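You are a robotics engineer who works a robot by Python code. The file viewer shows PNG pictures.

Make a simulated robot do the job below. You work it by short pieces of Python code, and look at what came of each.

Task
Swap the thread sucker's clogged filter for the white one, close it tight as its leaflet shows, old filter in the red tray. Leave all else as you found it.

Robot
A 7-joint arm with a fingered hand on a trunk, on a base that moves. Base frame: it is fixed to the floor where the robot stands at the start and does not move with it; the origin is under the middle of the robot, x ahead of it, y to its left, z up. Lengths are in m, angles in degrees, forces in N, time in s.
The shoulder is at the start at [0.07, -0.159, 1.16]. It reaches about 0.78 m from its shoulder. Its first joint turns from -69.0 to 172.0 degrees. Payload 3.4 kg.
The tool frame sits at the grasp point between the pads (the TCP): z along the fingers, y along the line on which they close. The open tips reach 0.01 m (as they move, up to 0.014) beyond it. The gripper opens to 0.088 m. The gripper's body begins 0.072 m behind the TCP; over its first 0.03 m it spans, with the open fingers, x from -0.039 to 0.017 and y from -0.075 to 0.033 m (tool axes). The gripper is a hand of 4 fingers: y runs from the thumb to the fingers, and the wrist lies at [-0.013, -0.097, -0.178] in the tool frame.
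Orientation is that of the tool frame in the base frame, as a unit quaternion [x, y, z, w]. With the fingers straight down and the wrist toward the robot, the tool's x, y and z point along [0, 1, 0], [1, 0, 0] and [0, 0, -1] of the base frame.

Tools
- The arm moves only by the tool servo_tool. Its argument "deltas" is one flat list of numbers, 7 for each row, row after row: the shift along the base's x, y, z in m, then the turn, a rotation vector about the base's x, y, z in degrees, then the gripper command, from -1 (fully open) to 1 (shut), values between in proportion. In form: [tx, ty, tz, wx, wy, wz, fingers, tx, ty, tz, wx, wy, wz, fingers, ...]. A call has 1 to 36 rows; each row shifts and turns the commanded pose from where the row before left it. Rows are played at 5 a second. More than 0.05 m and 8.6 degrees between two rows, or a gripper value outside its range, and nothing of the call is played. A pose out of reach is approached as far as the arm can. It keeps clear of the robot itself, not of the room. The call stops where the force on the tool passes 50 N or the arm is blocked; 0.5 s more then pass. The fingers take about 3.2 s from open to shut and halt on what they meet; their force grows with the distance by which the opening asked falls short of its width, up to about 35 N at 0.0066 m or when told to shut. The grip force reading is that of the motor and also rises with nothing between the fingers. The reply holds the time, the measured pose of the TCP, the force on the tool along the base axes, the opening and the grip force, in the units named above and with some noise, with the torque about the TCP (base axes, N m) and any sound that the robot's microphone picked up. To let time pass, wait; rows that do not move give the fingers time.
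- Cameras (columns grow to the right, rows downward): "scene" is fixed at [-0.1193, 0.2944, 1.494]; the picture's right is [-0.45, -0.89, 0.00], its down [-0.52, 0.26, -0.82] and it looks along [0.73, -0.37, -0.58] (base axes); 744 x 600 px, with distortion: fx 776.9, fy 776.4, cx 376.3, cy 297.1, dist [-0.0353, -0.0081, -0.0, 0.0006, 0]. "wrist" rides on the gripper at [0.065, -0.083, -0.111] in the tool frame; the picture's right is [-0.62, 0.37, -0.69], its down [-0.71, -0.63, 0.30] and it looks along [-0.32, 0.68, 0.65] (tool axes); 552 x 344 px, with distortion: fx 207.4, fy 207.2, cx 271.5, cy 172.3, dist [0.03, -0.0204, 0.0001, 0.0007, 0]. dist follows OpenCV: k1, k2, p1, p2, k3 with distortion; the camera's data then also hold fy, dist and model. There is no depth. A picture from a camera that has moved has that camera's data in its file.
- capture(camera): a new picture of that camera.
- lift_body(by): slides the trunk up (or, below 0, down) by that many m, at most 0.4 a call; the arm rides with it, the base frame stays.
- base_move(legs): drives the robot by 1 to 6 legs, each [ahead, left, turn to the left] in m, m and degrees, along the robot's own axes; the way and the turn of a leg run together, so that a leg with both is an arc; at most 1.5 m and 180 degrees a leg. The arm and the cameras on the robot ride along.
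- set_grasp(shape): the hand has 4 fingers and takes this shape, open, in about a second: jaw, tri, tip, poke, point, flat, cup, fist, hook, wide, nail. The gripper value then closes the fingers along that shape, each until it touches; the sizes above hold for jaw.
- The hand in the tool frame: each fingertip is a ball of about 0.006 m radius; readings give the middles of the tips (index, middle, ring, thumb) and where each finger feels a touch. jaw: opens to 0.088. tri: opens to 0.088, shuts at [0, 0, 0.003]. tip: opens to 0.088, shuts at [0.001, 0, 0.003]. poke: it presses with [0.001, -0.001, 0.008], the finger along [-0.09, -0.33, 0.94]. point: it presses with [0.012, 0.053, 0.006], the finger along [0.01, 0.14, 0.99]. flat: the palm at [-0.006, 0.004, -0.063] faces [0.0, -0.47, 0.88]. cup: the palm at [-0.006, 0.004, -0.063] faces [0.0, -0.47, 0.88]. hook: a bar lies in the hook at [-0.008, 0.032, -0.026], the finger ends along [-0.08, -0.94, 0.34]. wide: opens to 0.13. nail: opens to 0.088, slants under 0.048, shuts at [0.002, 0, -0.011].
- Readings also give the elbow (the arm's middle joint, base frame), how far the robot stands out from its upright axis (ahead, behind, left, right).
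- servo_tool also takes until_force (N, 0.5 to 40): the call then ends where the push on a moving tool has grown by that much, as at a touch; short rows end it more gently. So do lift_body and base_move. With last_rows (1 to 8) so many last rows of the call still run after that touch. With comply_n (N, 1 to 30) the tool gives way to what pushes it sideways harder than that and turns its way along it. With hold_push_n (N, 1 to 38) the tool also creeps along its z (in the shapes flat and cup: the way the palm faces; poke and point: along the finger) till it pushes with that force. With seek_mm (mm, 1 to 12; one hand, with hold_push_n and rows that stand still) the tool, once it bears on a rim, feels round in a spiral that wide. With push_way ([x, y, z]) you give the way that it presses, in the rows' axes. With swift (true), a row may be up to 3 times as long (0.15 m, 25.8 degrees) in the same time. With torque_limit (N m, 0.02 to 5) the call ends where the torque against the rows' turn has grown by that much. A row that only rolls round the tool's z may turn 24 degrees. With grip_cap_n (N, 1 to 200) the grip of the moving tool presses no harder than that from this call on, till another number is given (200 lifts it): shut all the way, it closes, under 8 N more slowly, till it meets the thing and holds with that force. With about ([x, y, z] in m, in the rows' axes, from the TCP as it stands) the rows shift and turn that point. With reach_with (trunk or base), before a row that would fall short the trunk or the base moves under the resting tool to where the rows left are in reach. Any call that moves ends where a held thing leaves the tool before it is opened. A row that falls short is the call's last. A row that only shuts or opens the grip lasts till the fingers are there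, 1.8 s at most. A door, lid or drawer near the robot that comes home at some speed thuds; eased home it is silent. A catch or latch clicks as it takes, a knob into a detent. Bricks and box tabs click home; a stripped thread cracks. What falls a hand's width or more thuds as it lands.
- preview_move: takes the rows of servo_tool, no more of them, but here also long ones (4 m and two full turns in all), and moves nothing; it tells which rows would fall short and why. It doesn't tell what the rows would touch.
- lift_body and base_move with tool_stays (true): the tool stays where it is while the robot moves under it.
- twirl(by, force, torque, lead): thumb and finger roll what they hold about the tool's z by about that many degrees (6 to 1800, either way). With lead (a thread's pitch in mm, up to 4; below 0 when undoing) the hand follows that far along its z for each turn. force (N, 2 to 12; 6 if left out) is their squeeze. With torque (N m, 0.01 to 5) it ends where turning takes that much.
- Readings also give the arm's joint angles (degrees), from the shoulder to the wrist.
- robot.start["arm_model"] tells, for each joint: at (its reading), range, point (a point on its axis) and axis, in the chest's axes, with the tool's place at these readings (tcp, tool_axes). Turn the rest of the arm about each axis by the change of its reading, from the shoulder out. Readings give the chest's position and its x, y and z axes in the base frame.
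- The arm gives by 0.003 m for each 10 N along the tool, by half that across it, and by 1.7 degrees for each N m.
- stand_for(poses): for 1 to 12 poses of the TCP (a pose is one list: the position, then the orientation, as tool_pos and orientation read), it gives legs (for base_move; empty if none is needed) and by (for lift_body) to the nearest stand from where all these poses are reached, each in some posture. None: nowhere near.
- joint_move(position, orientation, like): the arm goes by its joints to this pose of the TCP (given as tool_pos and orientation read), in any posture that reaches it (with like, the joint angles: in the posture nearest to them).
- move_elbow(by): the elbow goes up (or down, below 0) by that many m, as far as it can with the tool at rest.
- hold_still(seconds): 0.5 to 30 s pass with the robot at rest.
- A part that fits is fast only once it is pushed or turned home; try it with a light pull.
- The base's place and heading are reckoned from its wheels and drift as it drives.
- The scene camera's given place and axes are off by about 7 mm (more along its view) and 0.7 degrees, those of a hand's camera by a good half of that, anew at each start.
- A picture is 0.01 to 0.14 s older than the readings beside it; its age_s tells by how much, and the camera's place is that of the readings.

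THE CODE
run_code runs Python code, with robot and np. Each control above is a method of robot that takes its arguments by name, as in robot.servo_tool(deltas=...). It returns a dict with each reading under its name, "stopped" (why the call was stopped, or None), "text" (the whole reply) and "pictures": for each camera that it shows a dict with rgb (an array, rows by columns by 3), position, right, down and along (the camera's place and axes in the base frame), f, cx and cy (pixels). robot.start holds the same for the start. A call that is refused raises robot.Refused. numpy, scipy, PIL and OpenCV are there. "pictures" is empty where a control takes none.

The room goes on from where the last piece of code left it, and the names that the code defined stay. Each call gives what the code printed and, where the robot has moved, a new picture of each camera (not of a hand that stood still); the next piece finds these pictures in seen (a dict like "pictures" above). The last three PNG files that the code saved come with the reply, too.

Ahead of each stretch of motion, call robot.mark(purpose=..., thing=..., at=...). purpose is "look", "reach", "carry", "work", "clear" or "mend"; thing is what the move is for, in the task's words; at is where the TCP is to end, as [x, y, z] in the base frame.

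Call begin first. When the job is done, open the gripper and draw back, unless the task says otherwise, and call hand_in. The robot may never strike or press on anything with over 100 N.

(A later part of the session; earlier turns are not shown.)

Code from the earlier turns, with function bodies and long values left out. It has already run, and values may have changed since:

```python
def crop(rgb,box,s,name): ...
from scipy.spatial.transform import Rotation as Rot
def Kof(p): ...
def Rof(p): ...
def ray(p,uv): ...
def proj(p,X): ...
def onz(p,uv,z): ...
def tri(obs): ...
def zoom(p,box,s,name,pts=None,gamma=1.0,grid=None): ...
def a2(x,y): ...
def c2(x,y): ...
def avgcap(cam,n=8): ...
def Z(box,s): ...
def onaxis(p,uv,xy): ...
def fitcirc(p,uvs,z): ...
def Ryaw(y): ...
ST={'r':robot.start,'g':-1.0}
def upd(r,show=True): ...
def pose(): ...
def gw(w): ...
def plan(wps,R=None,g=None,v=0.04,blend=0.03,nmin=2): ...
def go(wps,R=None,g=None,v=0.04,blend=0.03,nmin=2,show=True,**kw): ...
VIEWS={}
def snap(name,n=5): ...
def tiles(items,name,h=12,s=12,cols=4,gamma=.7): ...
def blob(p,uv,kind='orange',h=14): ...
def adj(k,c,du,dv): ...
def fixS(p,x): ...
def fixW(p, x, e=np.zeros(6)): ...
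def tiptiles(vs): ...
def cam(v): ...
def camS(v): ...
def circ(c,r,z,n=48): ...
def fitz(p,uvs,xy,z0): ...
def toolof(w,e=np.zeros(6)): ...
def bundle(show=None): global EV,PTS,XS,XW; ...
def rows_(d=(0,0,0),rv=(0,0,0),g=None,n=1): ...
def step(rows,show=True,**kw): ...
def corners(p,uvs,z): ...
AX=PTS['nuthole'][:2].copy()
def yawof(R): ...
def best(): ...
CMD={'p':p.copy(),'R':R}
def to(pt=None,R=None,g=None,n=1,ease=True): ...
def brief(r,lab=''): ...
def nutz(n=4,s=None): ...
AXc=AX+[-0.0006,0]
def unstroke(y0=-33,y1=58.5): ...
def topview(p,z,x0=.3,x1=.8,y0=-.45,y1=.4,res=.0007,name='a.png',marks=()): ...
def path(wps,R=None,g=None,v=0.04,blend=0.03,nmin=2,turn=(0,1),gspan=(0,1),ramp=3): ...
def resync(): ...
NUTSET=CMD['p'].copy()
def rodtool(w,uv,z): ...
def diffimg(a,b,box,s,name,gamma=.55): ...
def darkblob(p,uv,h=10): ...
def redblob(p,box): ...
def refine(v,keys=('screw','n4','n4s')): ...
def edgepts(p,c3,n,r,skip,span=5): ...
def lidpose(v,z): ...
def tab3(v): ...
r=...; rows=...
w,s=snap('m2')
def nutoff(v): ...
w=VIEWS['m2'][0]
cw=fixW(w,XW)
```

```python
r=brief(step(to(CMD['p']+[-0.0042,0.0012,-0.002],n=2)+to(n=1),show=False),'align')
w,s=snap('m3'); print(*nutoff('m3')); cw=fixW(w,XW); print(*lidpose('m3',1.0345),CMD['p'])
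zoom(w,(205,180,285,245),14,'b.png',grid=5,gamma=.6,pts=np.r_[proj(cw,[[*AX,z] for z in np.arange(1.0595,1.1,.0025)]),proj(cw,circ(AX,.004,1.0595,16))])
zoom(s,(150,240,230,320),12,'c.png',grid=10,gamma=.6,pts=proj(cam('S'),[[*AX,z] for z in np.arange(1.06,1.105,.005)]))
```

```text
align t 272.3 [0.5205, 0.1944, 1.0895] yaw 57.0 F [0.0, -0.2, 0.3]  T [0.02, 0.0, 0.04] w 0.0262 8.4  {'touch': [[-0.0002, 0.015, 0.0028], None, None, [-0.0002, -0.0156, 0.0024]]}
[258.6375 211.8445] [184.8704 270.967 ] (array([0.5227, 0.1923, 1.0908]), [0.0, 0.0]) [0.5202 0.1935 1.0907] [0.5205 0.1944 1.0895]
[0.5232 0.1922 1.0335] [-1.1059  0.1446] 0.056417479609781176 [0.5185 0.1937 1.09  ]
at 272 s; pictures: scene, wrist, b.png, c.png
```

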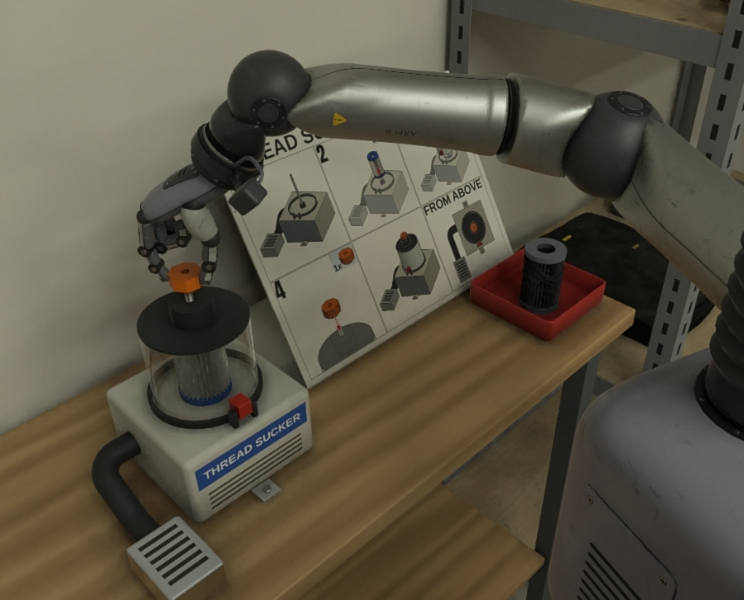

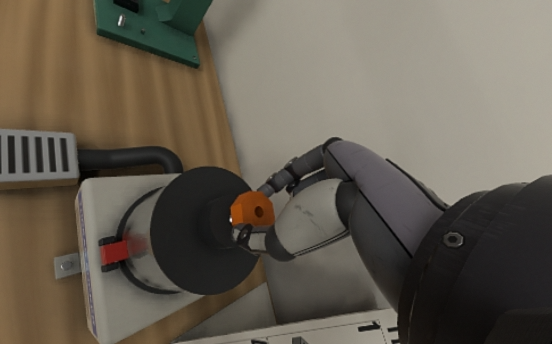

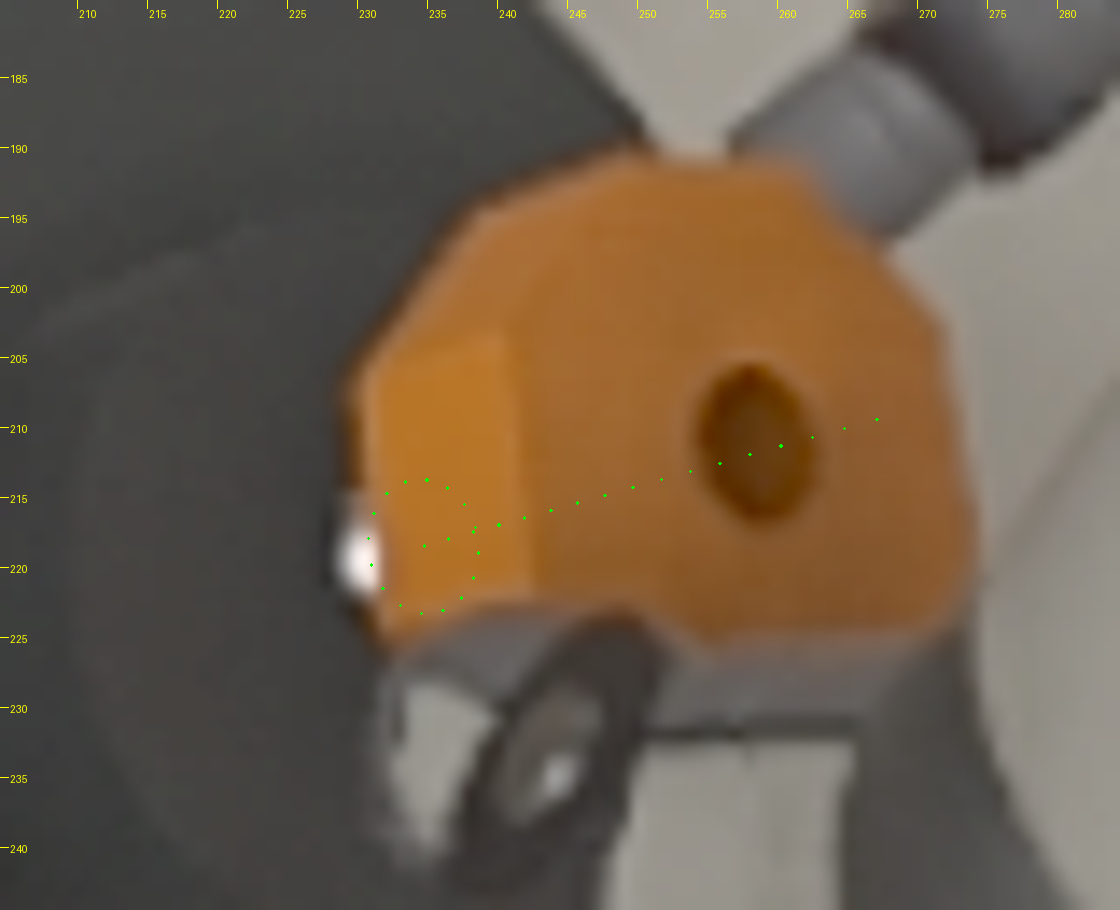

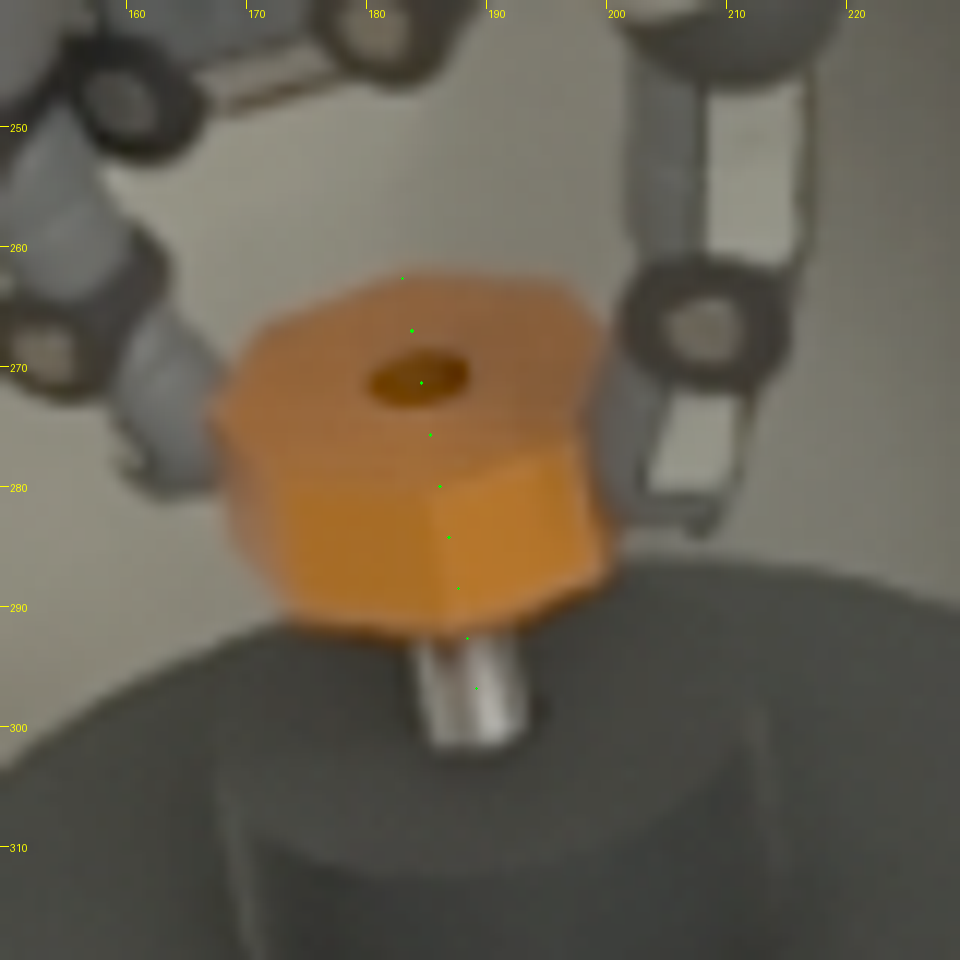

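```python
r=brief(step(to(CMD['p']+[0,0,-0.016],n=10,ease=False),show=False,until_force=3),'onto'); CMD['p'][2]=best()[0][2]
w,s=snap('m4'); print(*nutoff('m4')); cw=fixW(w,XW); print(nutz(s=s),CMD['p'])
zoom(w,(205,180,285,245),14,'b.png',grid=5,gamma=.6,pts=proj(cw,[[*AX,z] for z in np.arange(1.0595,1.1,.0025)]))
zoom(s,(150,240,230,320),12,'c.png',grid=10,gamma=.6,pts=proj(cam('S'),[[*AX,z] for z in np.arange(1.06,1.105,.005)]))
```

```text
onto t 274.8 [0.5213, 0.1942, 1.0788] yaw 57.0 F [1.4, 1.1, 1.0]  T [-0.01, -0.02, 0.0] w 0.0269 7.7 stopped in row 10: the force on the tool changed by as much as was asked; the commanded pose now lies on the row's line, as far along as the tool got {'touch': [[0.0008, 0.0155, 0.0029], None, None, [0.0003, -0.0159, 0.0017]]}
[258.8539 211.3139] [186.5815 279.7885] (array([0.523 , 0.1918, 1.0799]), [0.0005, 0.0005]) [0.5209 0.1926 1.0784] [0.5213 0.1942 1.0788]
(1.0802727945601898, (np.float64(187.46059989832233), np.float64(279.56685307574986))) [0.5185 0.1937 1.0786]
at 275 s; pictures: scene, wrist, b.png, c.png
```

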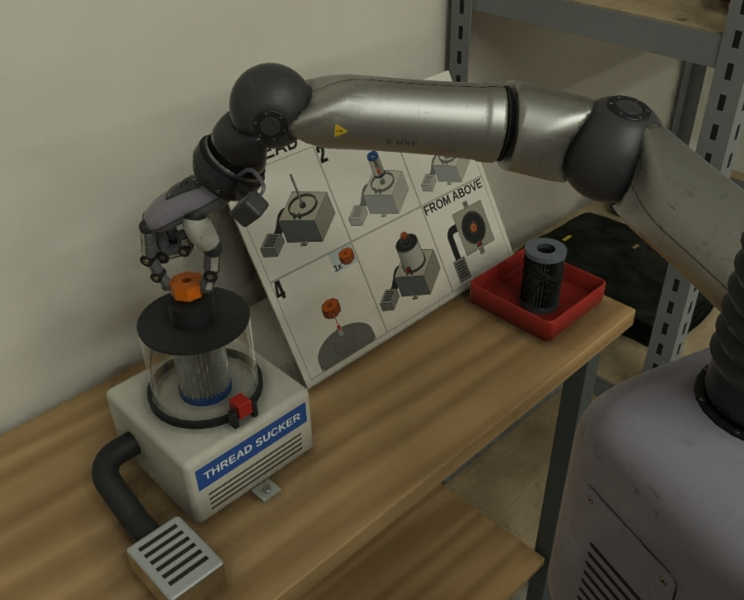

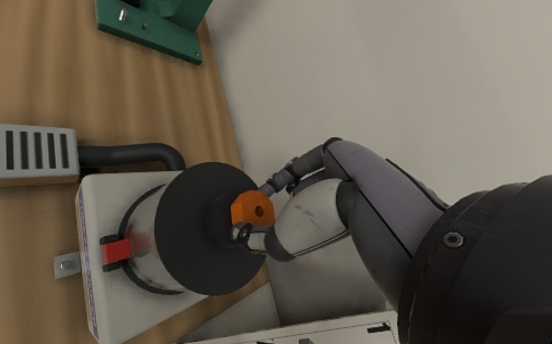

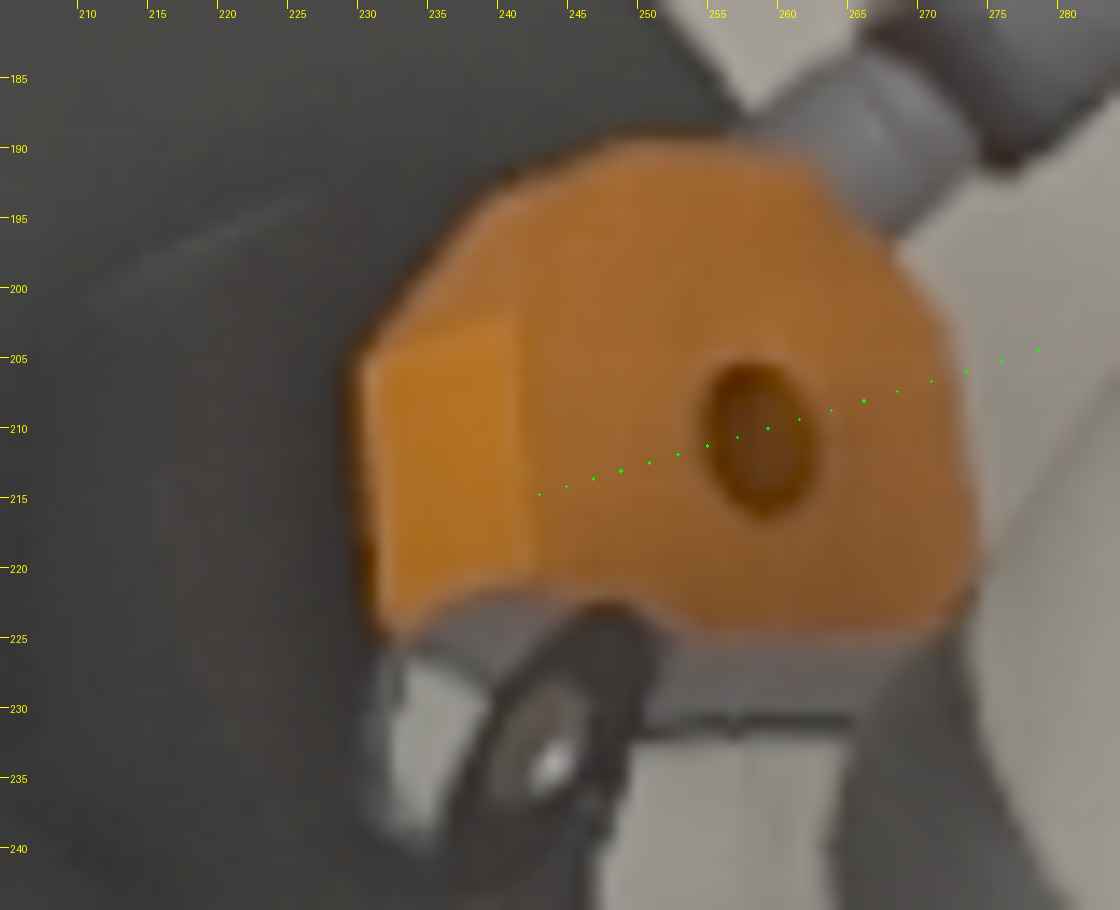

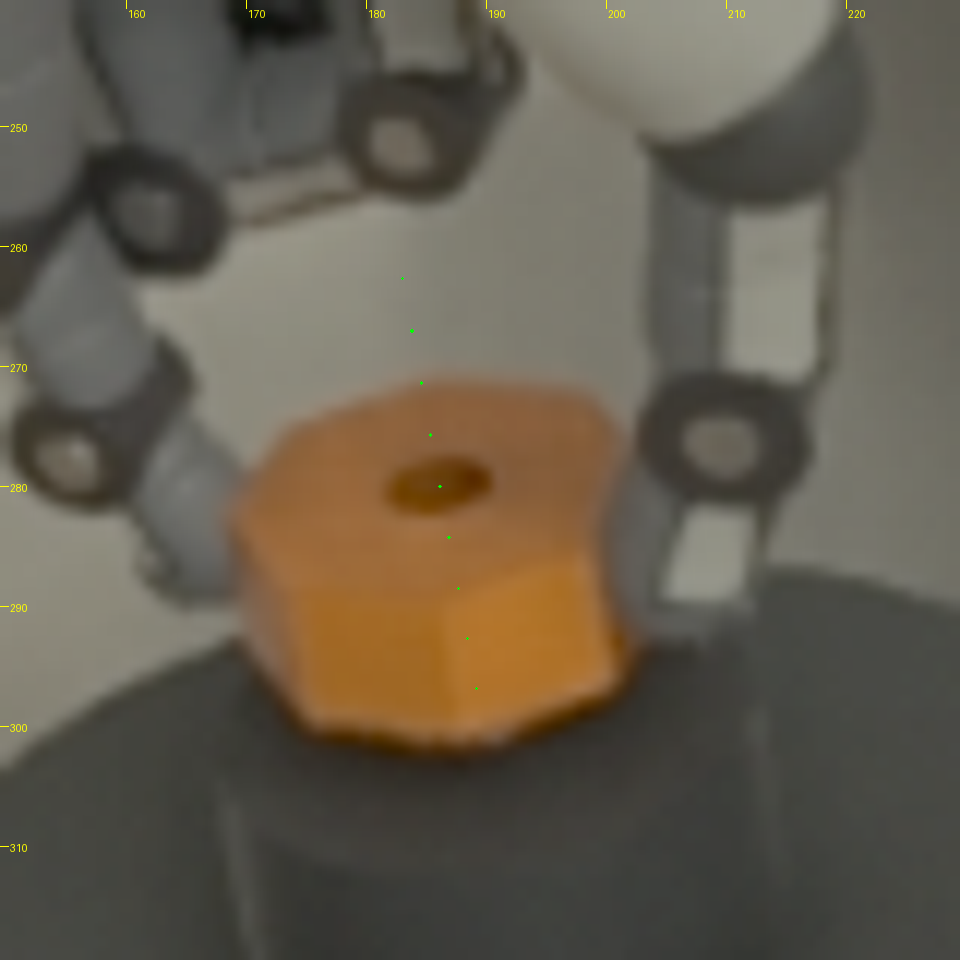

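```python
CMD['p']=CMD['p']+[0.0015,0,0]
robot.mark(purpose='work',thing="the thread sucker's orange nut",at=[0.5233,0.1927,1.072])
TZ=[nutz(6)[0]]
r=brief(step(to(CMD['p']+[0.0003,0,-0.0012])+to((0.5238,0.1943,CMD['p'][2]-0.0005),R=Ryaw(-33),n=12)+to(n=2),show=False,torque_limit=0.15),'turn'); print(r['text'])
TZ.append(nutz(6)[0]); print(TZ)
w,s=snap('m5')
zoom(w,(205,180,285,245),14,'b.png',grid=5,gamma=.6)
zoom(s,(150,240,230,320),12,'c.png',grid=10,gamma=.6,pts=proj(cam('S'),[[*AX,z] for z in np.arange(1.06,1.105,.005)]))
```

```text
turn t 278.3 [0.5237, 0.1953, 1.0779] yaw -33.0 F [-0.8, -1.6, 1.4] [-0.33, -1.39, 1.73] T [0.0, 0.01, -0.01] w 0.0255 7.8  {'touch': [[-0.0003, 0.0155, 0.0033], None, None, [0.0006, -0.0164, 0.0033]]}
time: 278.3
tool_pos: [0.5237, 0.1953, 1.0779]
orientation: [0.879, 0.477, 0.001, 0.001]
force: [-0.8, -1.6, 1.4]
mean force: [-0.33, -1.39, 1.73]
wrist_torque: [0.0, 0.01, -0.01]
width: 0.0255
finger_force: 7.8
shape: tip
fingertips: [[-0.0004, 0.0189, 0.0026], [-0.0076, -0.0021, -0.0491], [-0.0211, -0.004, -0.0562], [0.0002, -0.0199, 0.0034]]
touch: [[-0.0003, 0.0155, 0.0033], -, -, [0.0006, -0.0164, 0.0033]]
joint angles: [106.8, -22.4, 87.0, 46.9, 70.9, 100.5, -82.3]
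elbow: [0.3088, -0.0282, 1.2298]
joints allow a turn about the tool's z of: [0.0, -90.0]
trunk travel left (down, up): [-0.78, 0.06]
robot x, y, heading: [0.0003, 0.0015, 0.2]
stands out: [0.563, 0.225, 0.325, 0.228]
chest position: [0.0009, -0.0005, 1.1572]
chest axes: [[1.0, 0.0, -0.0004], [0.0, 1.0, 0.0003], [0.0004, -0.0003, 1.0]]
[1.0802676756958476, 1.0800392032957613]
at 278 s; pictures: scene, wrist, b.png, c.png
```

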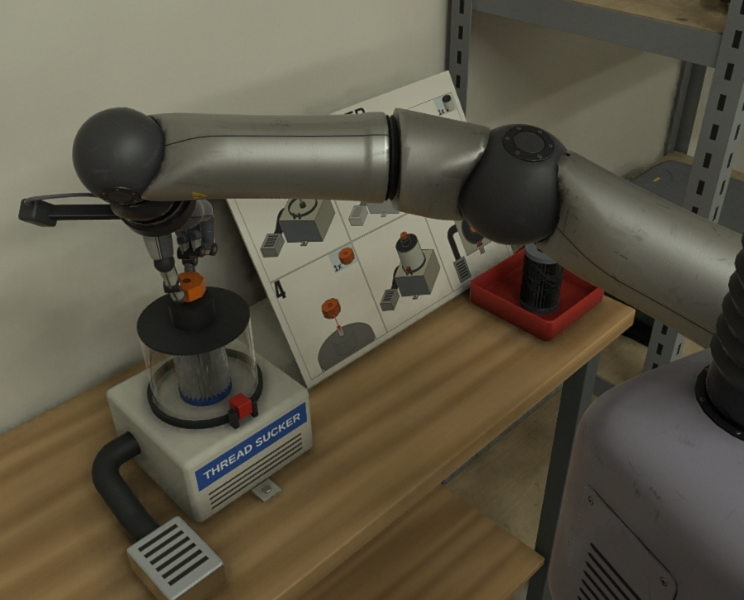

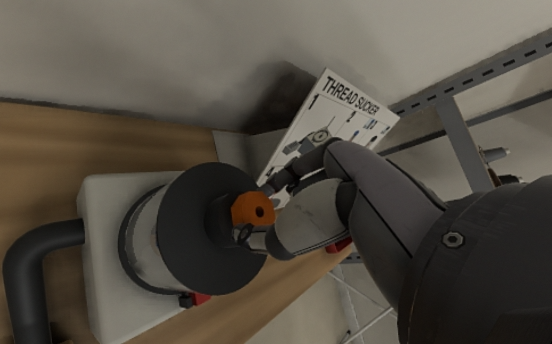

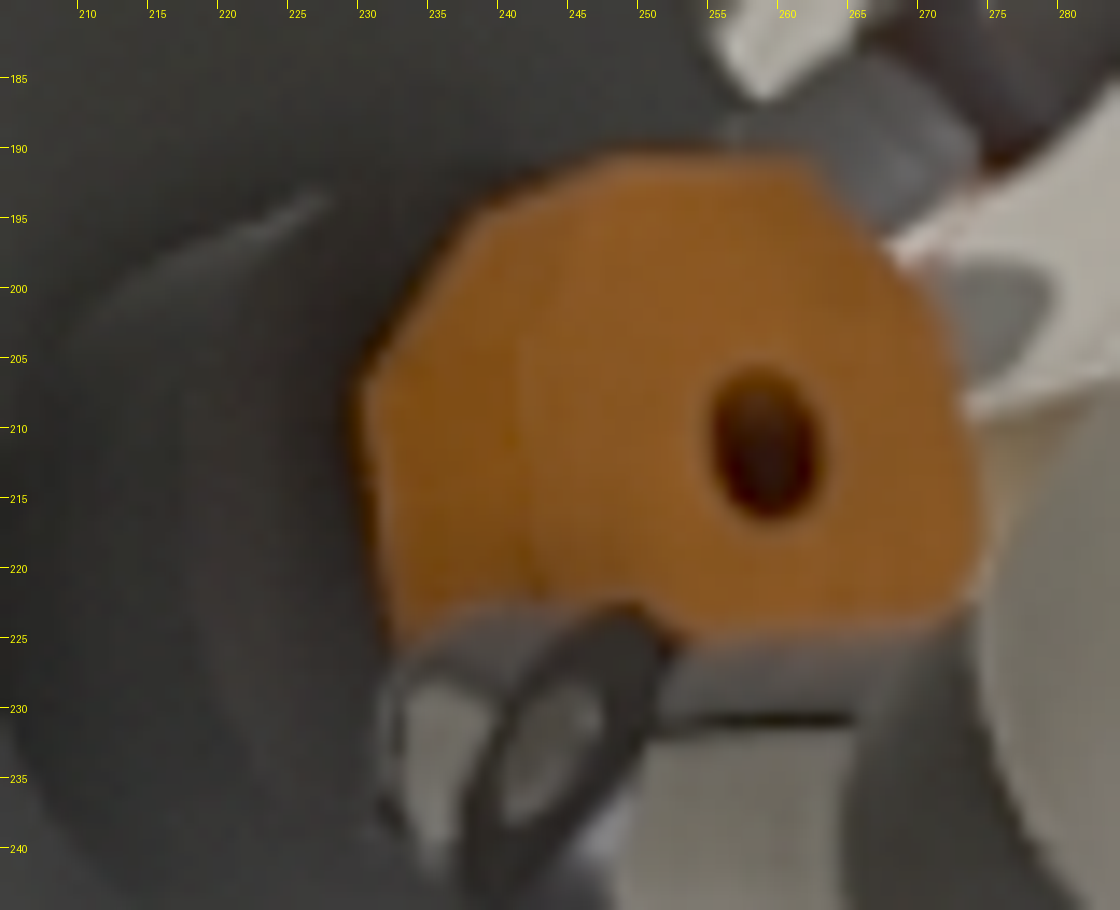

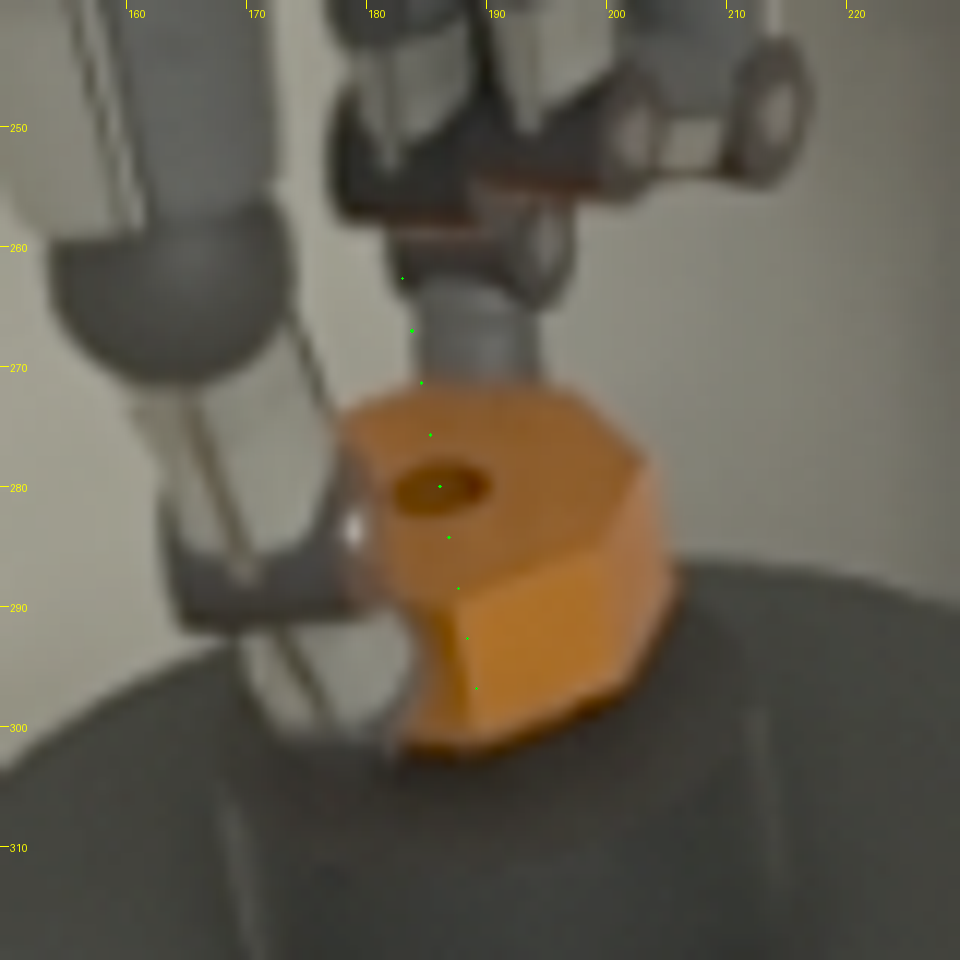

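```python
AXt=np.array([0.5228,0.1923]); TZ=[TZ[0]]
def tstroke(y0=58,y1=-33,push=0.0,tl=0.12,cap=8):
    zt=TZ[-1]-0.0029
    rows=to(g=gw(0.043))+to((*AXt,zt))+to(R=Ryaw(y0),n=6)+to(g=gw(0.02))
    r=step(rows,show=False,grip_cap_n=cap)
    if r['stopped'] or 'short' in r['text']: print(r['text']); return 'stop'
    TZ.append(nutz(6)[0]); print('  grip',r['tool_pos'],r['width'],r['force'],'nut z %.4f (%.2f mm)'%(TZ[-1],1000*(TZ[-1]-TZ[-2])))
    rows=(to((*AXt,zt-push)) if push else [])+to(R=Ryaw(y1),n=8)
    r=brief(step(rows,show=False,torque_limit=tl),'turn')
    if r['stopped']: return 'stop'
for i in range(3):
    res=tstroke(push=0.002)
    if res: print(res); break
print(nutz(6))
w,s=snap('tmp')
zoom(s,(150,240,230,320),12,'c.png',grid=10,gamma=.6,pts=proj(cam('S'),[[*AX,z] for z in np.arange(1.06,1.105,.005)]))
```

```text
grip [0.523, 0.1935, 1.0776] 0.0277 [1.5, -0.4, 0.0] nut z 1.0802 (-0.03 mm)
turn t 285.8 [0.522, 0.1927, 1.0771] yaw -33.1 F [2.2, 0.1, 2.1]  T [-0.01, 0.0, 0.02] w 0.0281 8.6  {'touch': [[0.0004, 0.0164, 0.0035], None, None, [-0.0003, -0.0163, 0.0019]]}
  grip [0.5224, 0.1935, 1.0774] 0.0277 [-0.1, 0.1, 0.8] nut z 1.0799 (-0.29 mm)
turn t 292.4 [0.5238, 0.193, 1.0765] yaw -33.0 F [3.5, 2.2, 0.4]  T [0.0, 0.0, 0.05] w 0.028 8.0  {'touch': [[0.0005, 0.016, 0.0028], None, None, [0.0002, -0.0146, 0.0015]]}
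  grip [0.5221, 0.1921, 1.0787] 0.0295 [-0.5, 1.5, 0.3] nut z 1.0796 (-0.31 mm)
turn t 300.1 [0.5221, 0.1921, 1.0768] yaw -32.8 F [3.0, 0.7, 3.6]  T [0.0, -0.03, 0.06] w 0.0289 8.2  {'touch': [[0.0008, 0.0171, 0.0028], None, None, [0.0005, -0.0149, 0.0021]]}
(1.0783659950903965, (np.float64(182.97564539698004), np.float64(282.0043838285436)))
at 300 s; pictures: scene, wrist, c.png
```

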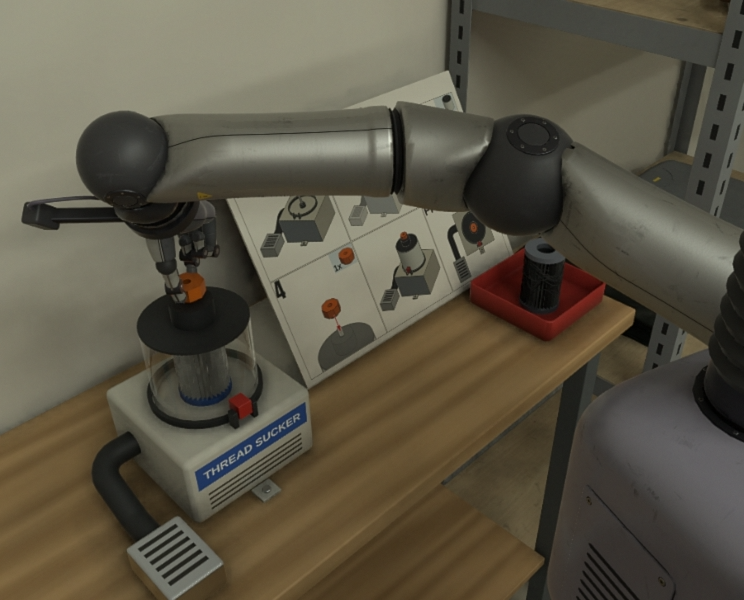

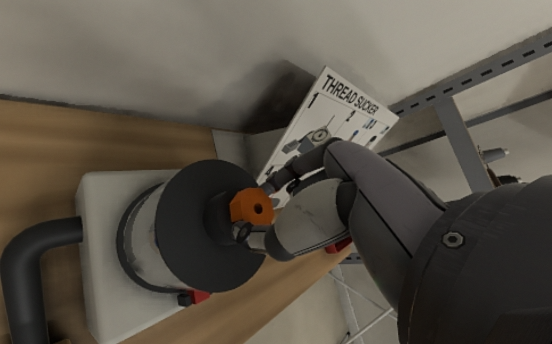

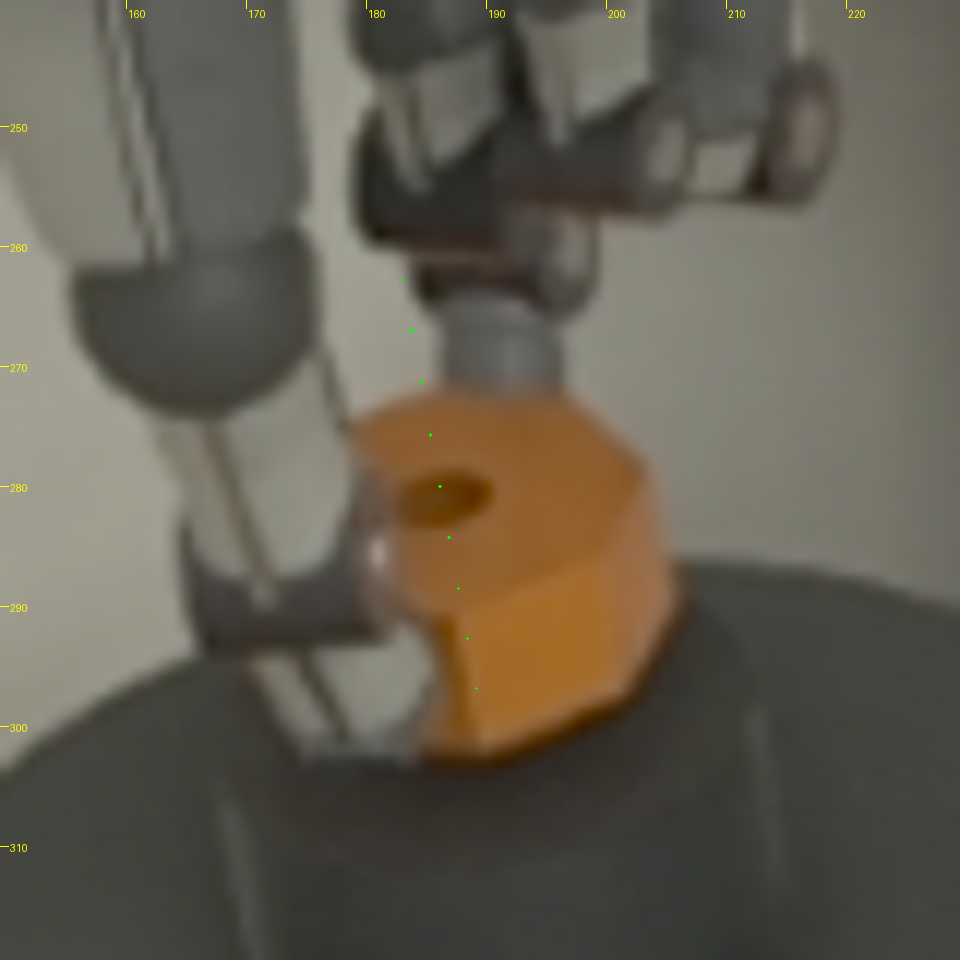

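```python
AXt=np.array([0.5235,0.1927]); print('start',nutz(s=VIEWS['v1'][1]))
for i in range(13):
    res=tstroke()
    if res: print(res); break
    if TZ[-1]<1.0757: break
w,s=snap('tmp')
zoom(s,(150,240,230,320),12,'c.png',grid=10,gamma=.6,pts=proj(cam('S'),[[*AX,z] for z in np.arange(1.06,1.105,.005)])); zoom(w,(205,180,285,245),14,'b.png',grid=5,gamma=.6)
diffimg(VIEWS['v1'][1],s,(150,240,230,320),12,'a.png')
```

```text
start (1.0751692675487754, (np.float64(187.07770090473656), np.float64(284.10697179350717)))
  grip [0.5232, 0.1934, 1.0771] 0.0255 [-0.2, -0.8, 0.4] nut z 1.0792 (-0.39 mm)
turn t 307.5 [0.5231, 0.1924, 1.0775] yaw -33.3 F [1.3, -1.8, -0.6]  T [-0.01, 0.0, 0.02] w 0.0241 7.5  {'touch': [[0.0002, 0.015, 0.004], None, None, [-0.0001, -0.0163, 0.0038]]}
  grip [0.5237, 0.1927, 1.0774] 0.0263 [0.1, 0.5, -0.5] nut z 1.0791 (-0.18 mm)
turn t 314.0 [0.5229, 0.1922, 1.076] yaw -33.3 F [0.8, -2.2, 0.1]  T [-0.02, -0.02, 0.05] w 0.0265 8.4  {'touch': [[0.0011, 0.0157, 0.0025], None, None, [0.0007, -0.0154, 0.0024]]}
  grip [0.5227, 0.1938, 1.0758] 0.0267 [0.8, 1.0, -1.3] nut z 1.0787 (-0.31 mm)
turn t 320.7 [0.5241, 0.192, 1.0767] yaw -33.3 F [1.8, -1.1, -0.8]  T [-0.02, -0.01, 0.06] w 0.0265 8.4  {'touch': [[-0.0003, 0.0149, 0.0026], None, None, [-0.0006, -0.0162, 0.0018]]}
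  grip [0.5238, 0.1924, 1.0769] 0.0274 [0.5, 0.9, 0.3] nut z 1.0783 (-0.49 mm)
turn t 327.4 [0.5223, 0.1913, 1.0747] yaw -33.4 F [0.1, -1.2, -0.4]  T [-0.02, -0.01, 0.02] w 0.0272 7.3  {'touch': [[0.0012, 0.0147, 0.003], None, None, [0.0015, -0.0171, 0.0017]]}
  grip [0.5227, 0.1937, 1.076] 0.026 [-0.6, -0.9, 0.7] nut z 1.0779 (-0.33 mm)
turn t 334.1 [0.5229, 0.1936, 1.0757] yaw -33.1 F [1.6, -1.3, -0.1]  T [0.01, -0.03, 0.04] w 0.0255 7.6  {'touch': [[-0.0001, 0.0159, 0.0039], None, None, [0.0006, -0.0162, 0.0022]]}
  grip [0.5224, 0.1928, 1.0751] 0.0291 [-1.4, -0.9, -0.2] nut z 1.0776 (-0.32 mm)
turn t 340.9 [0.5228, 0.1928, 1.0756] yaw -33.0 F [-0.2, -1.5, -0.8]  T [0.02, 0.0, 0.06] w 0.0279 8.3  {'touch': [[0.0001, 0.016, 0.0025], None, None, [0.0004, -0.0162, 0.0021]]}
  grip [0.5227, 0.1928, 1.0754] 0.0269 [0.3, -1.0, -1.4] nut z 1.0775 (-0.15 mm)
turn t 348.1 [0.5232, 0.1931, 1.0756] yaw -33.2 F [0.8, -1.2, -0.4]  T [0.01, -0.02, 0.05] w 0.0263 7.9  {'touch': [[-0.0007, 0.0167, 0.0032], None, None, [-0.0014, -0.0164, 0.0018]]}
  grip [0.5239, 0.1941, 1.0746] 0.026 [0.7, 0.3, 0.9] nut z 1.0768 (-0.63 mm)
turn t 354.5 [0.5235, 0.1928, 1.0746] yaw -33.1 F [0.2, -2.3, -0.4]  T [-0.04, -0.02, 0.04] w 0.0268 8.1  {'touch': [[-0.0004, 0.0149, 0.0026], None, None, [-0.0009, -0.0161, 0.0024]]}
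  grip [0.5235, 0.193, 1.0745] 0.026 [0.0, -0.3, 0.9] nut z 1.0766 (-0.26 mm)
turn t 361.2 [0.5227, 0.1938, 1.0741] yaw -33.3 F [0.4, -1.5, -0.3]  T [-0.03, -0.02, 0.06] w 0.0266 8.6  {'touch': [[0.0003, 0.0161, 0.0025], None, None, [-0.0002, -0.0158, 0.0019]]}
  grip [0.5227, 0.1941, 1.0763] 0.0253 [0.0, -1.7, -0.1] nut z 1.0764 (-0.21 mm)
turn t 367.9 [0.5232, 0.1926, 1.0747] yaw -33.3 F [1.0, -1.6, 1.1]  T [-0.01, -0.03, 0.03] w 0.0269 8.1  {'touch': [[0.0003, 0.0154, 0.0033], None, None, [0.0003, -0.0157, 0.0022]]}
  grip [0.5227, 0.193, 1.075] 0.0267 [-0.3, -0.4, 1.0] nut z 1.0762 (-0.13 mm)
turn t 374.6 [0.5226, 0.1931, 1.0748] yaw -33.2 F [1.5, -1.9, -0.1]  T [0.02, -0.01, 0.04] w 0.0264 7.9  {'touch': [[0.0001, 0.0161, 0.0035], None, None, [0.0001, -0.0162, 0.0028]]}
  grip [0.5235, 0.1934, 1.0737] 0.0271 [0.4, -0.1, -0.7] nut z 1.0761 (-0.12 mm)
turn t 381.0 [0.5235, 0.193, 1.0738] yaw -33.1 F [0.8, -2.3, 0.1]  T [-0.01, -0.02, 0.03] w 0.0261 7.9  {'touch': [[-0.0006, 0.0153, 0.0023], None, None, [0.0002, -0.0156, 0.0021]]}
  grip [0.5233, 0.1924, 1.0722] 0.0277 [0.0, -0.3, -0.1] nut z 1.0757 (-0.38 mm)
turn t 387.6 [0.5244, 0.1921, 1.0719] yaw -15.1 F [1.4, -0.9, -0.1]  T [0.0, 0.02, 0.21] w 0.0278 7.2 stopped in row 8: the torque grew by the amount asked; the commanded pose is now the measured one {'touch': [[-0.0002, 0.0154, 0.0033], None, None, [-0.0002, -0.0183, 0.0022]]}
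stop
at 388 s; pictures: scene, wrist, c.png, b.png, a.png
```

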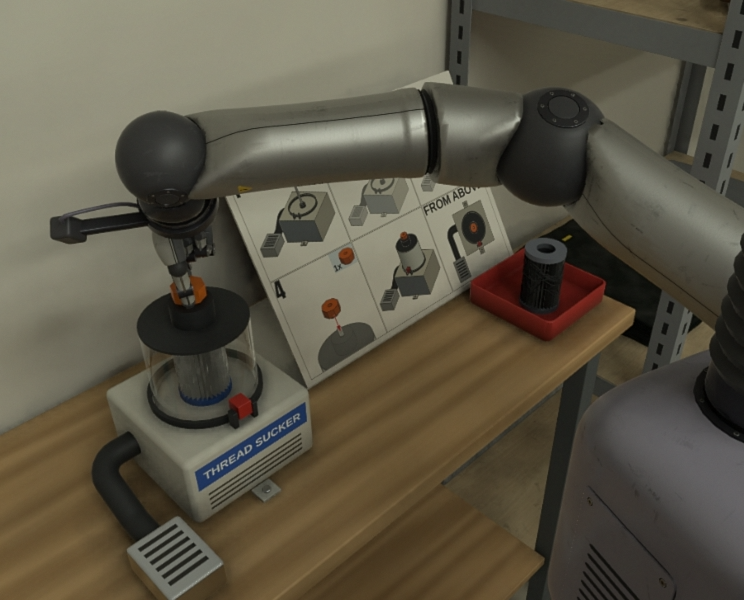

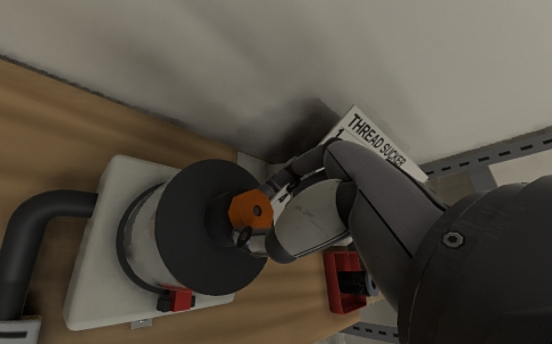

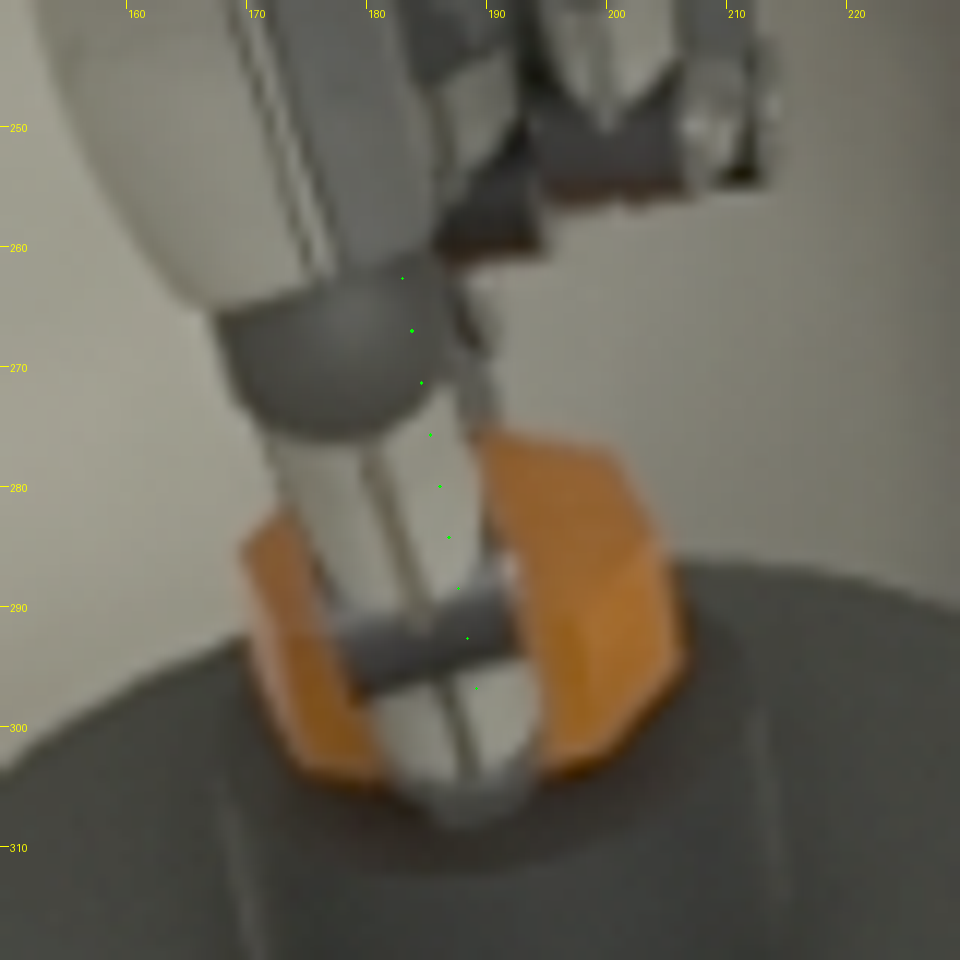

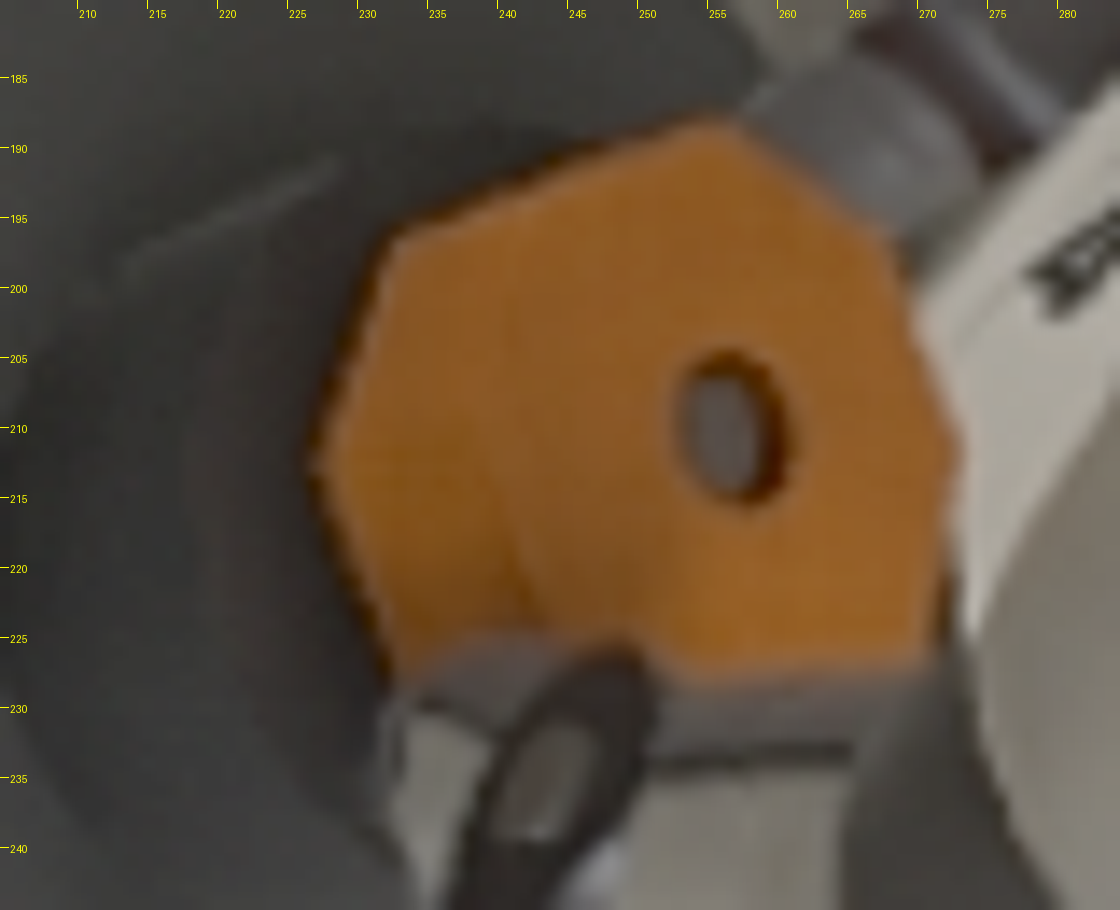

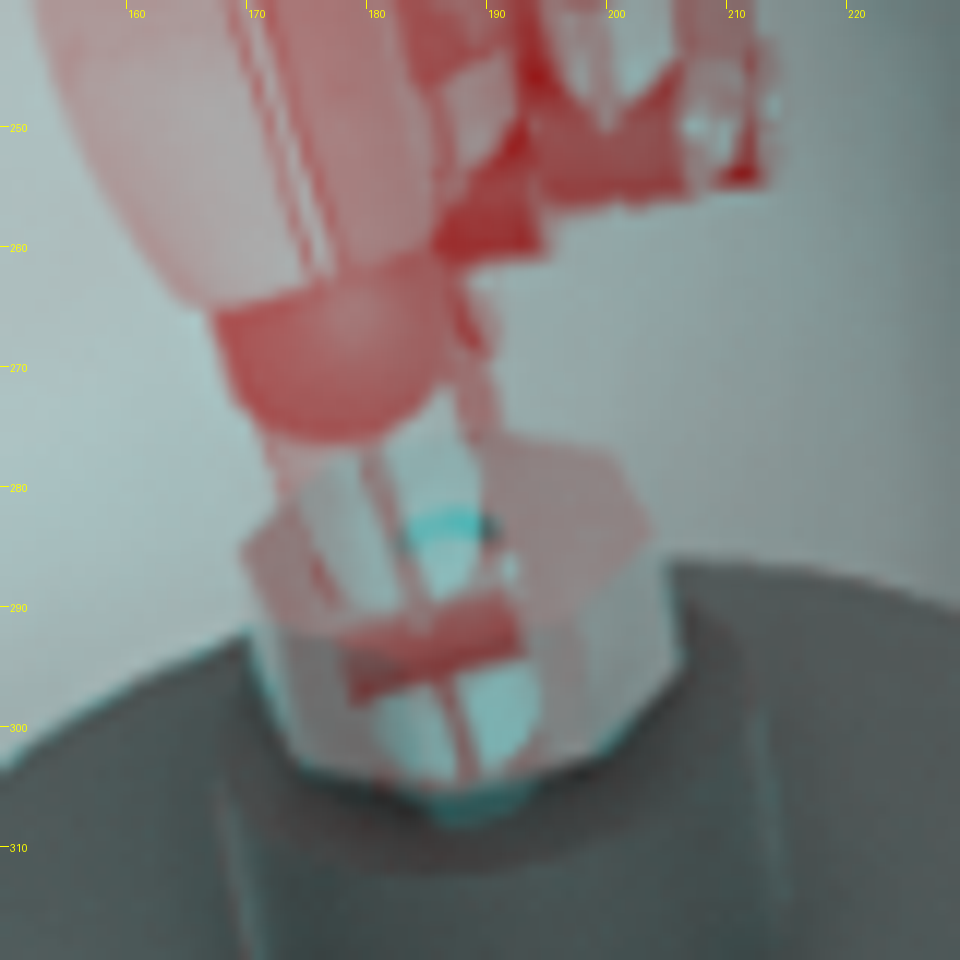

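```python
VIEWS['t0']=VIEWS['tmp']; resync()
z14=Z((205,180),14); cw=fixW(VIEWS['t0'][0],XW)
print(corners(cw,[z14(*q) for q in[(722,112),(892,240),(964,445),(928,660)]],1.0746))
r=brief(step(to(g=gw(0.043))+to((*AXt,1.0722),R=Ryaw(43),n=8)+to(g=gw(0.012))+to(n=2),show=False,grip_cap_n=17),'grip')
w,s=snap('t1'); print(nutz(s=s)); diffimg(VIEWS['v1'][1],s,(150,240,230,320),12,'a.png')
r=brief(step(to(R=Ryaw(13),n=15,ease=False),show=False,torque_limit=0.3),'snug'); print(r['text'])
if r['stopped']: resync()
w,s=snap('t2'); print(nutz(s=s)); diffimg(VIEWS['t1'][1],s,(150,240,230,320),12,'c.png'); zoom(w,(205,180,285,245),14,'b.png',grid=5,gamma=.6)
```

```text
(array([0.5224, 0.1929]), np.float64(0.017613384527341028), array([19.1217, 18.9468, 23.4249, 26.5644]))
grip t 392.1 [0.5226, 0.192, 1.0727] yaw 43.0 F [0.4, -2.4, -0.3] [0.3, -1.61, 0.24] T [0.0, -0.02, -0.06] w 0.0256 17.4  {'touch': [[0.0013, 0.0149, 0.003], None, None, [0.0, -0.0171, 0.0017]]}
(1.0752259976367464, (np.float64(188.3890020366599), np.float64(283.8380855397149)))
snug t 395.7 [0.5228, 0.1915, 1.0727] yaw 24.3 F [1.7, -2.6, -0.4]  T [-0.01, 0.0, 0.32] w 0.0255 16.6 stopped in row 11: the torque grew by the amount asked; the commanded pose is now the measured one {'touch': [[0.0021, 0.0147, 0.0029], None, None, [0.0002, -0.0168, 0.0027]]}
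time: 395.7
tool_pos: [0.5228, 0.1915, 1.0727]
orientation: [0.542, 0.84, 0.001, -0.002]
force: [1.7, -2.6, -0.4]
wrist_torque: [-0.01, 0.0, 0.32]
width: 0.0255
finger_force: 16.6
shape: tip
fingertips: [[0.0029, 0.0162, 0.0029], [-0.0069, -0.0022, -0.0491], [-0.0221, -0.0048, -0.0554], [-0.0013, -0.0194, 0.002]]
touch: [[0.0021, 0.0147, 0.0029], -, -, [0.0002, -0.0168, 0.0027]]
joint angles: [106.7, 0.8, 87.3, 76.2, 76.8, 68.9, -123.7]
elbow: [0.3403, -0.1353, 1.2349]
joints allow a turn about the tool's z of: [50.0, -30.0]
trunk travel left (down, up): [-0.779, 0.061]
robot x, y, heading: [0.0003, 0.0015, 0.2]
stands out: [0.566, 0.225, 0.23, 0.225]
chest position: [0.0022, -0.002, 1.1569]
chest axes: [[1.0, 0.0001, -0.0011], [-0.0001, 1.0, 0.0008], [0.0011, -0.0008, 1.0]]
stopped in row 11: the torque grew by the amount asked; the commanded pose is now the measured one
(1.0744644117877344, (np.float64(190.31179925253605), np.float64(284.1857981847304)))
at 396 s; pictures: scene, wrist, a.png, c.png, b.png
```

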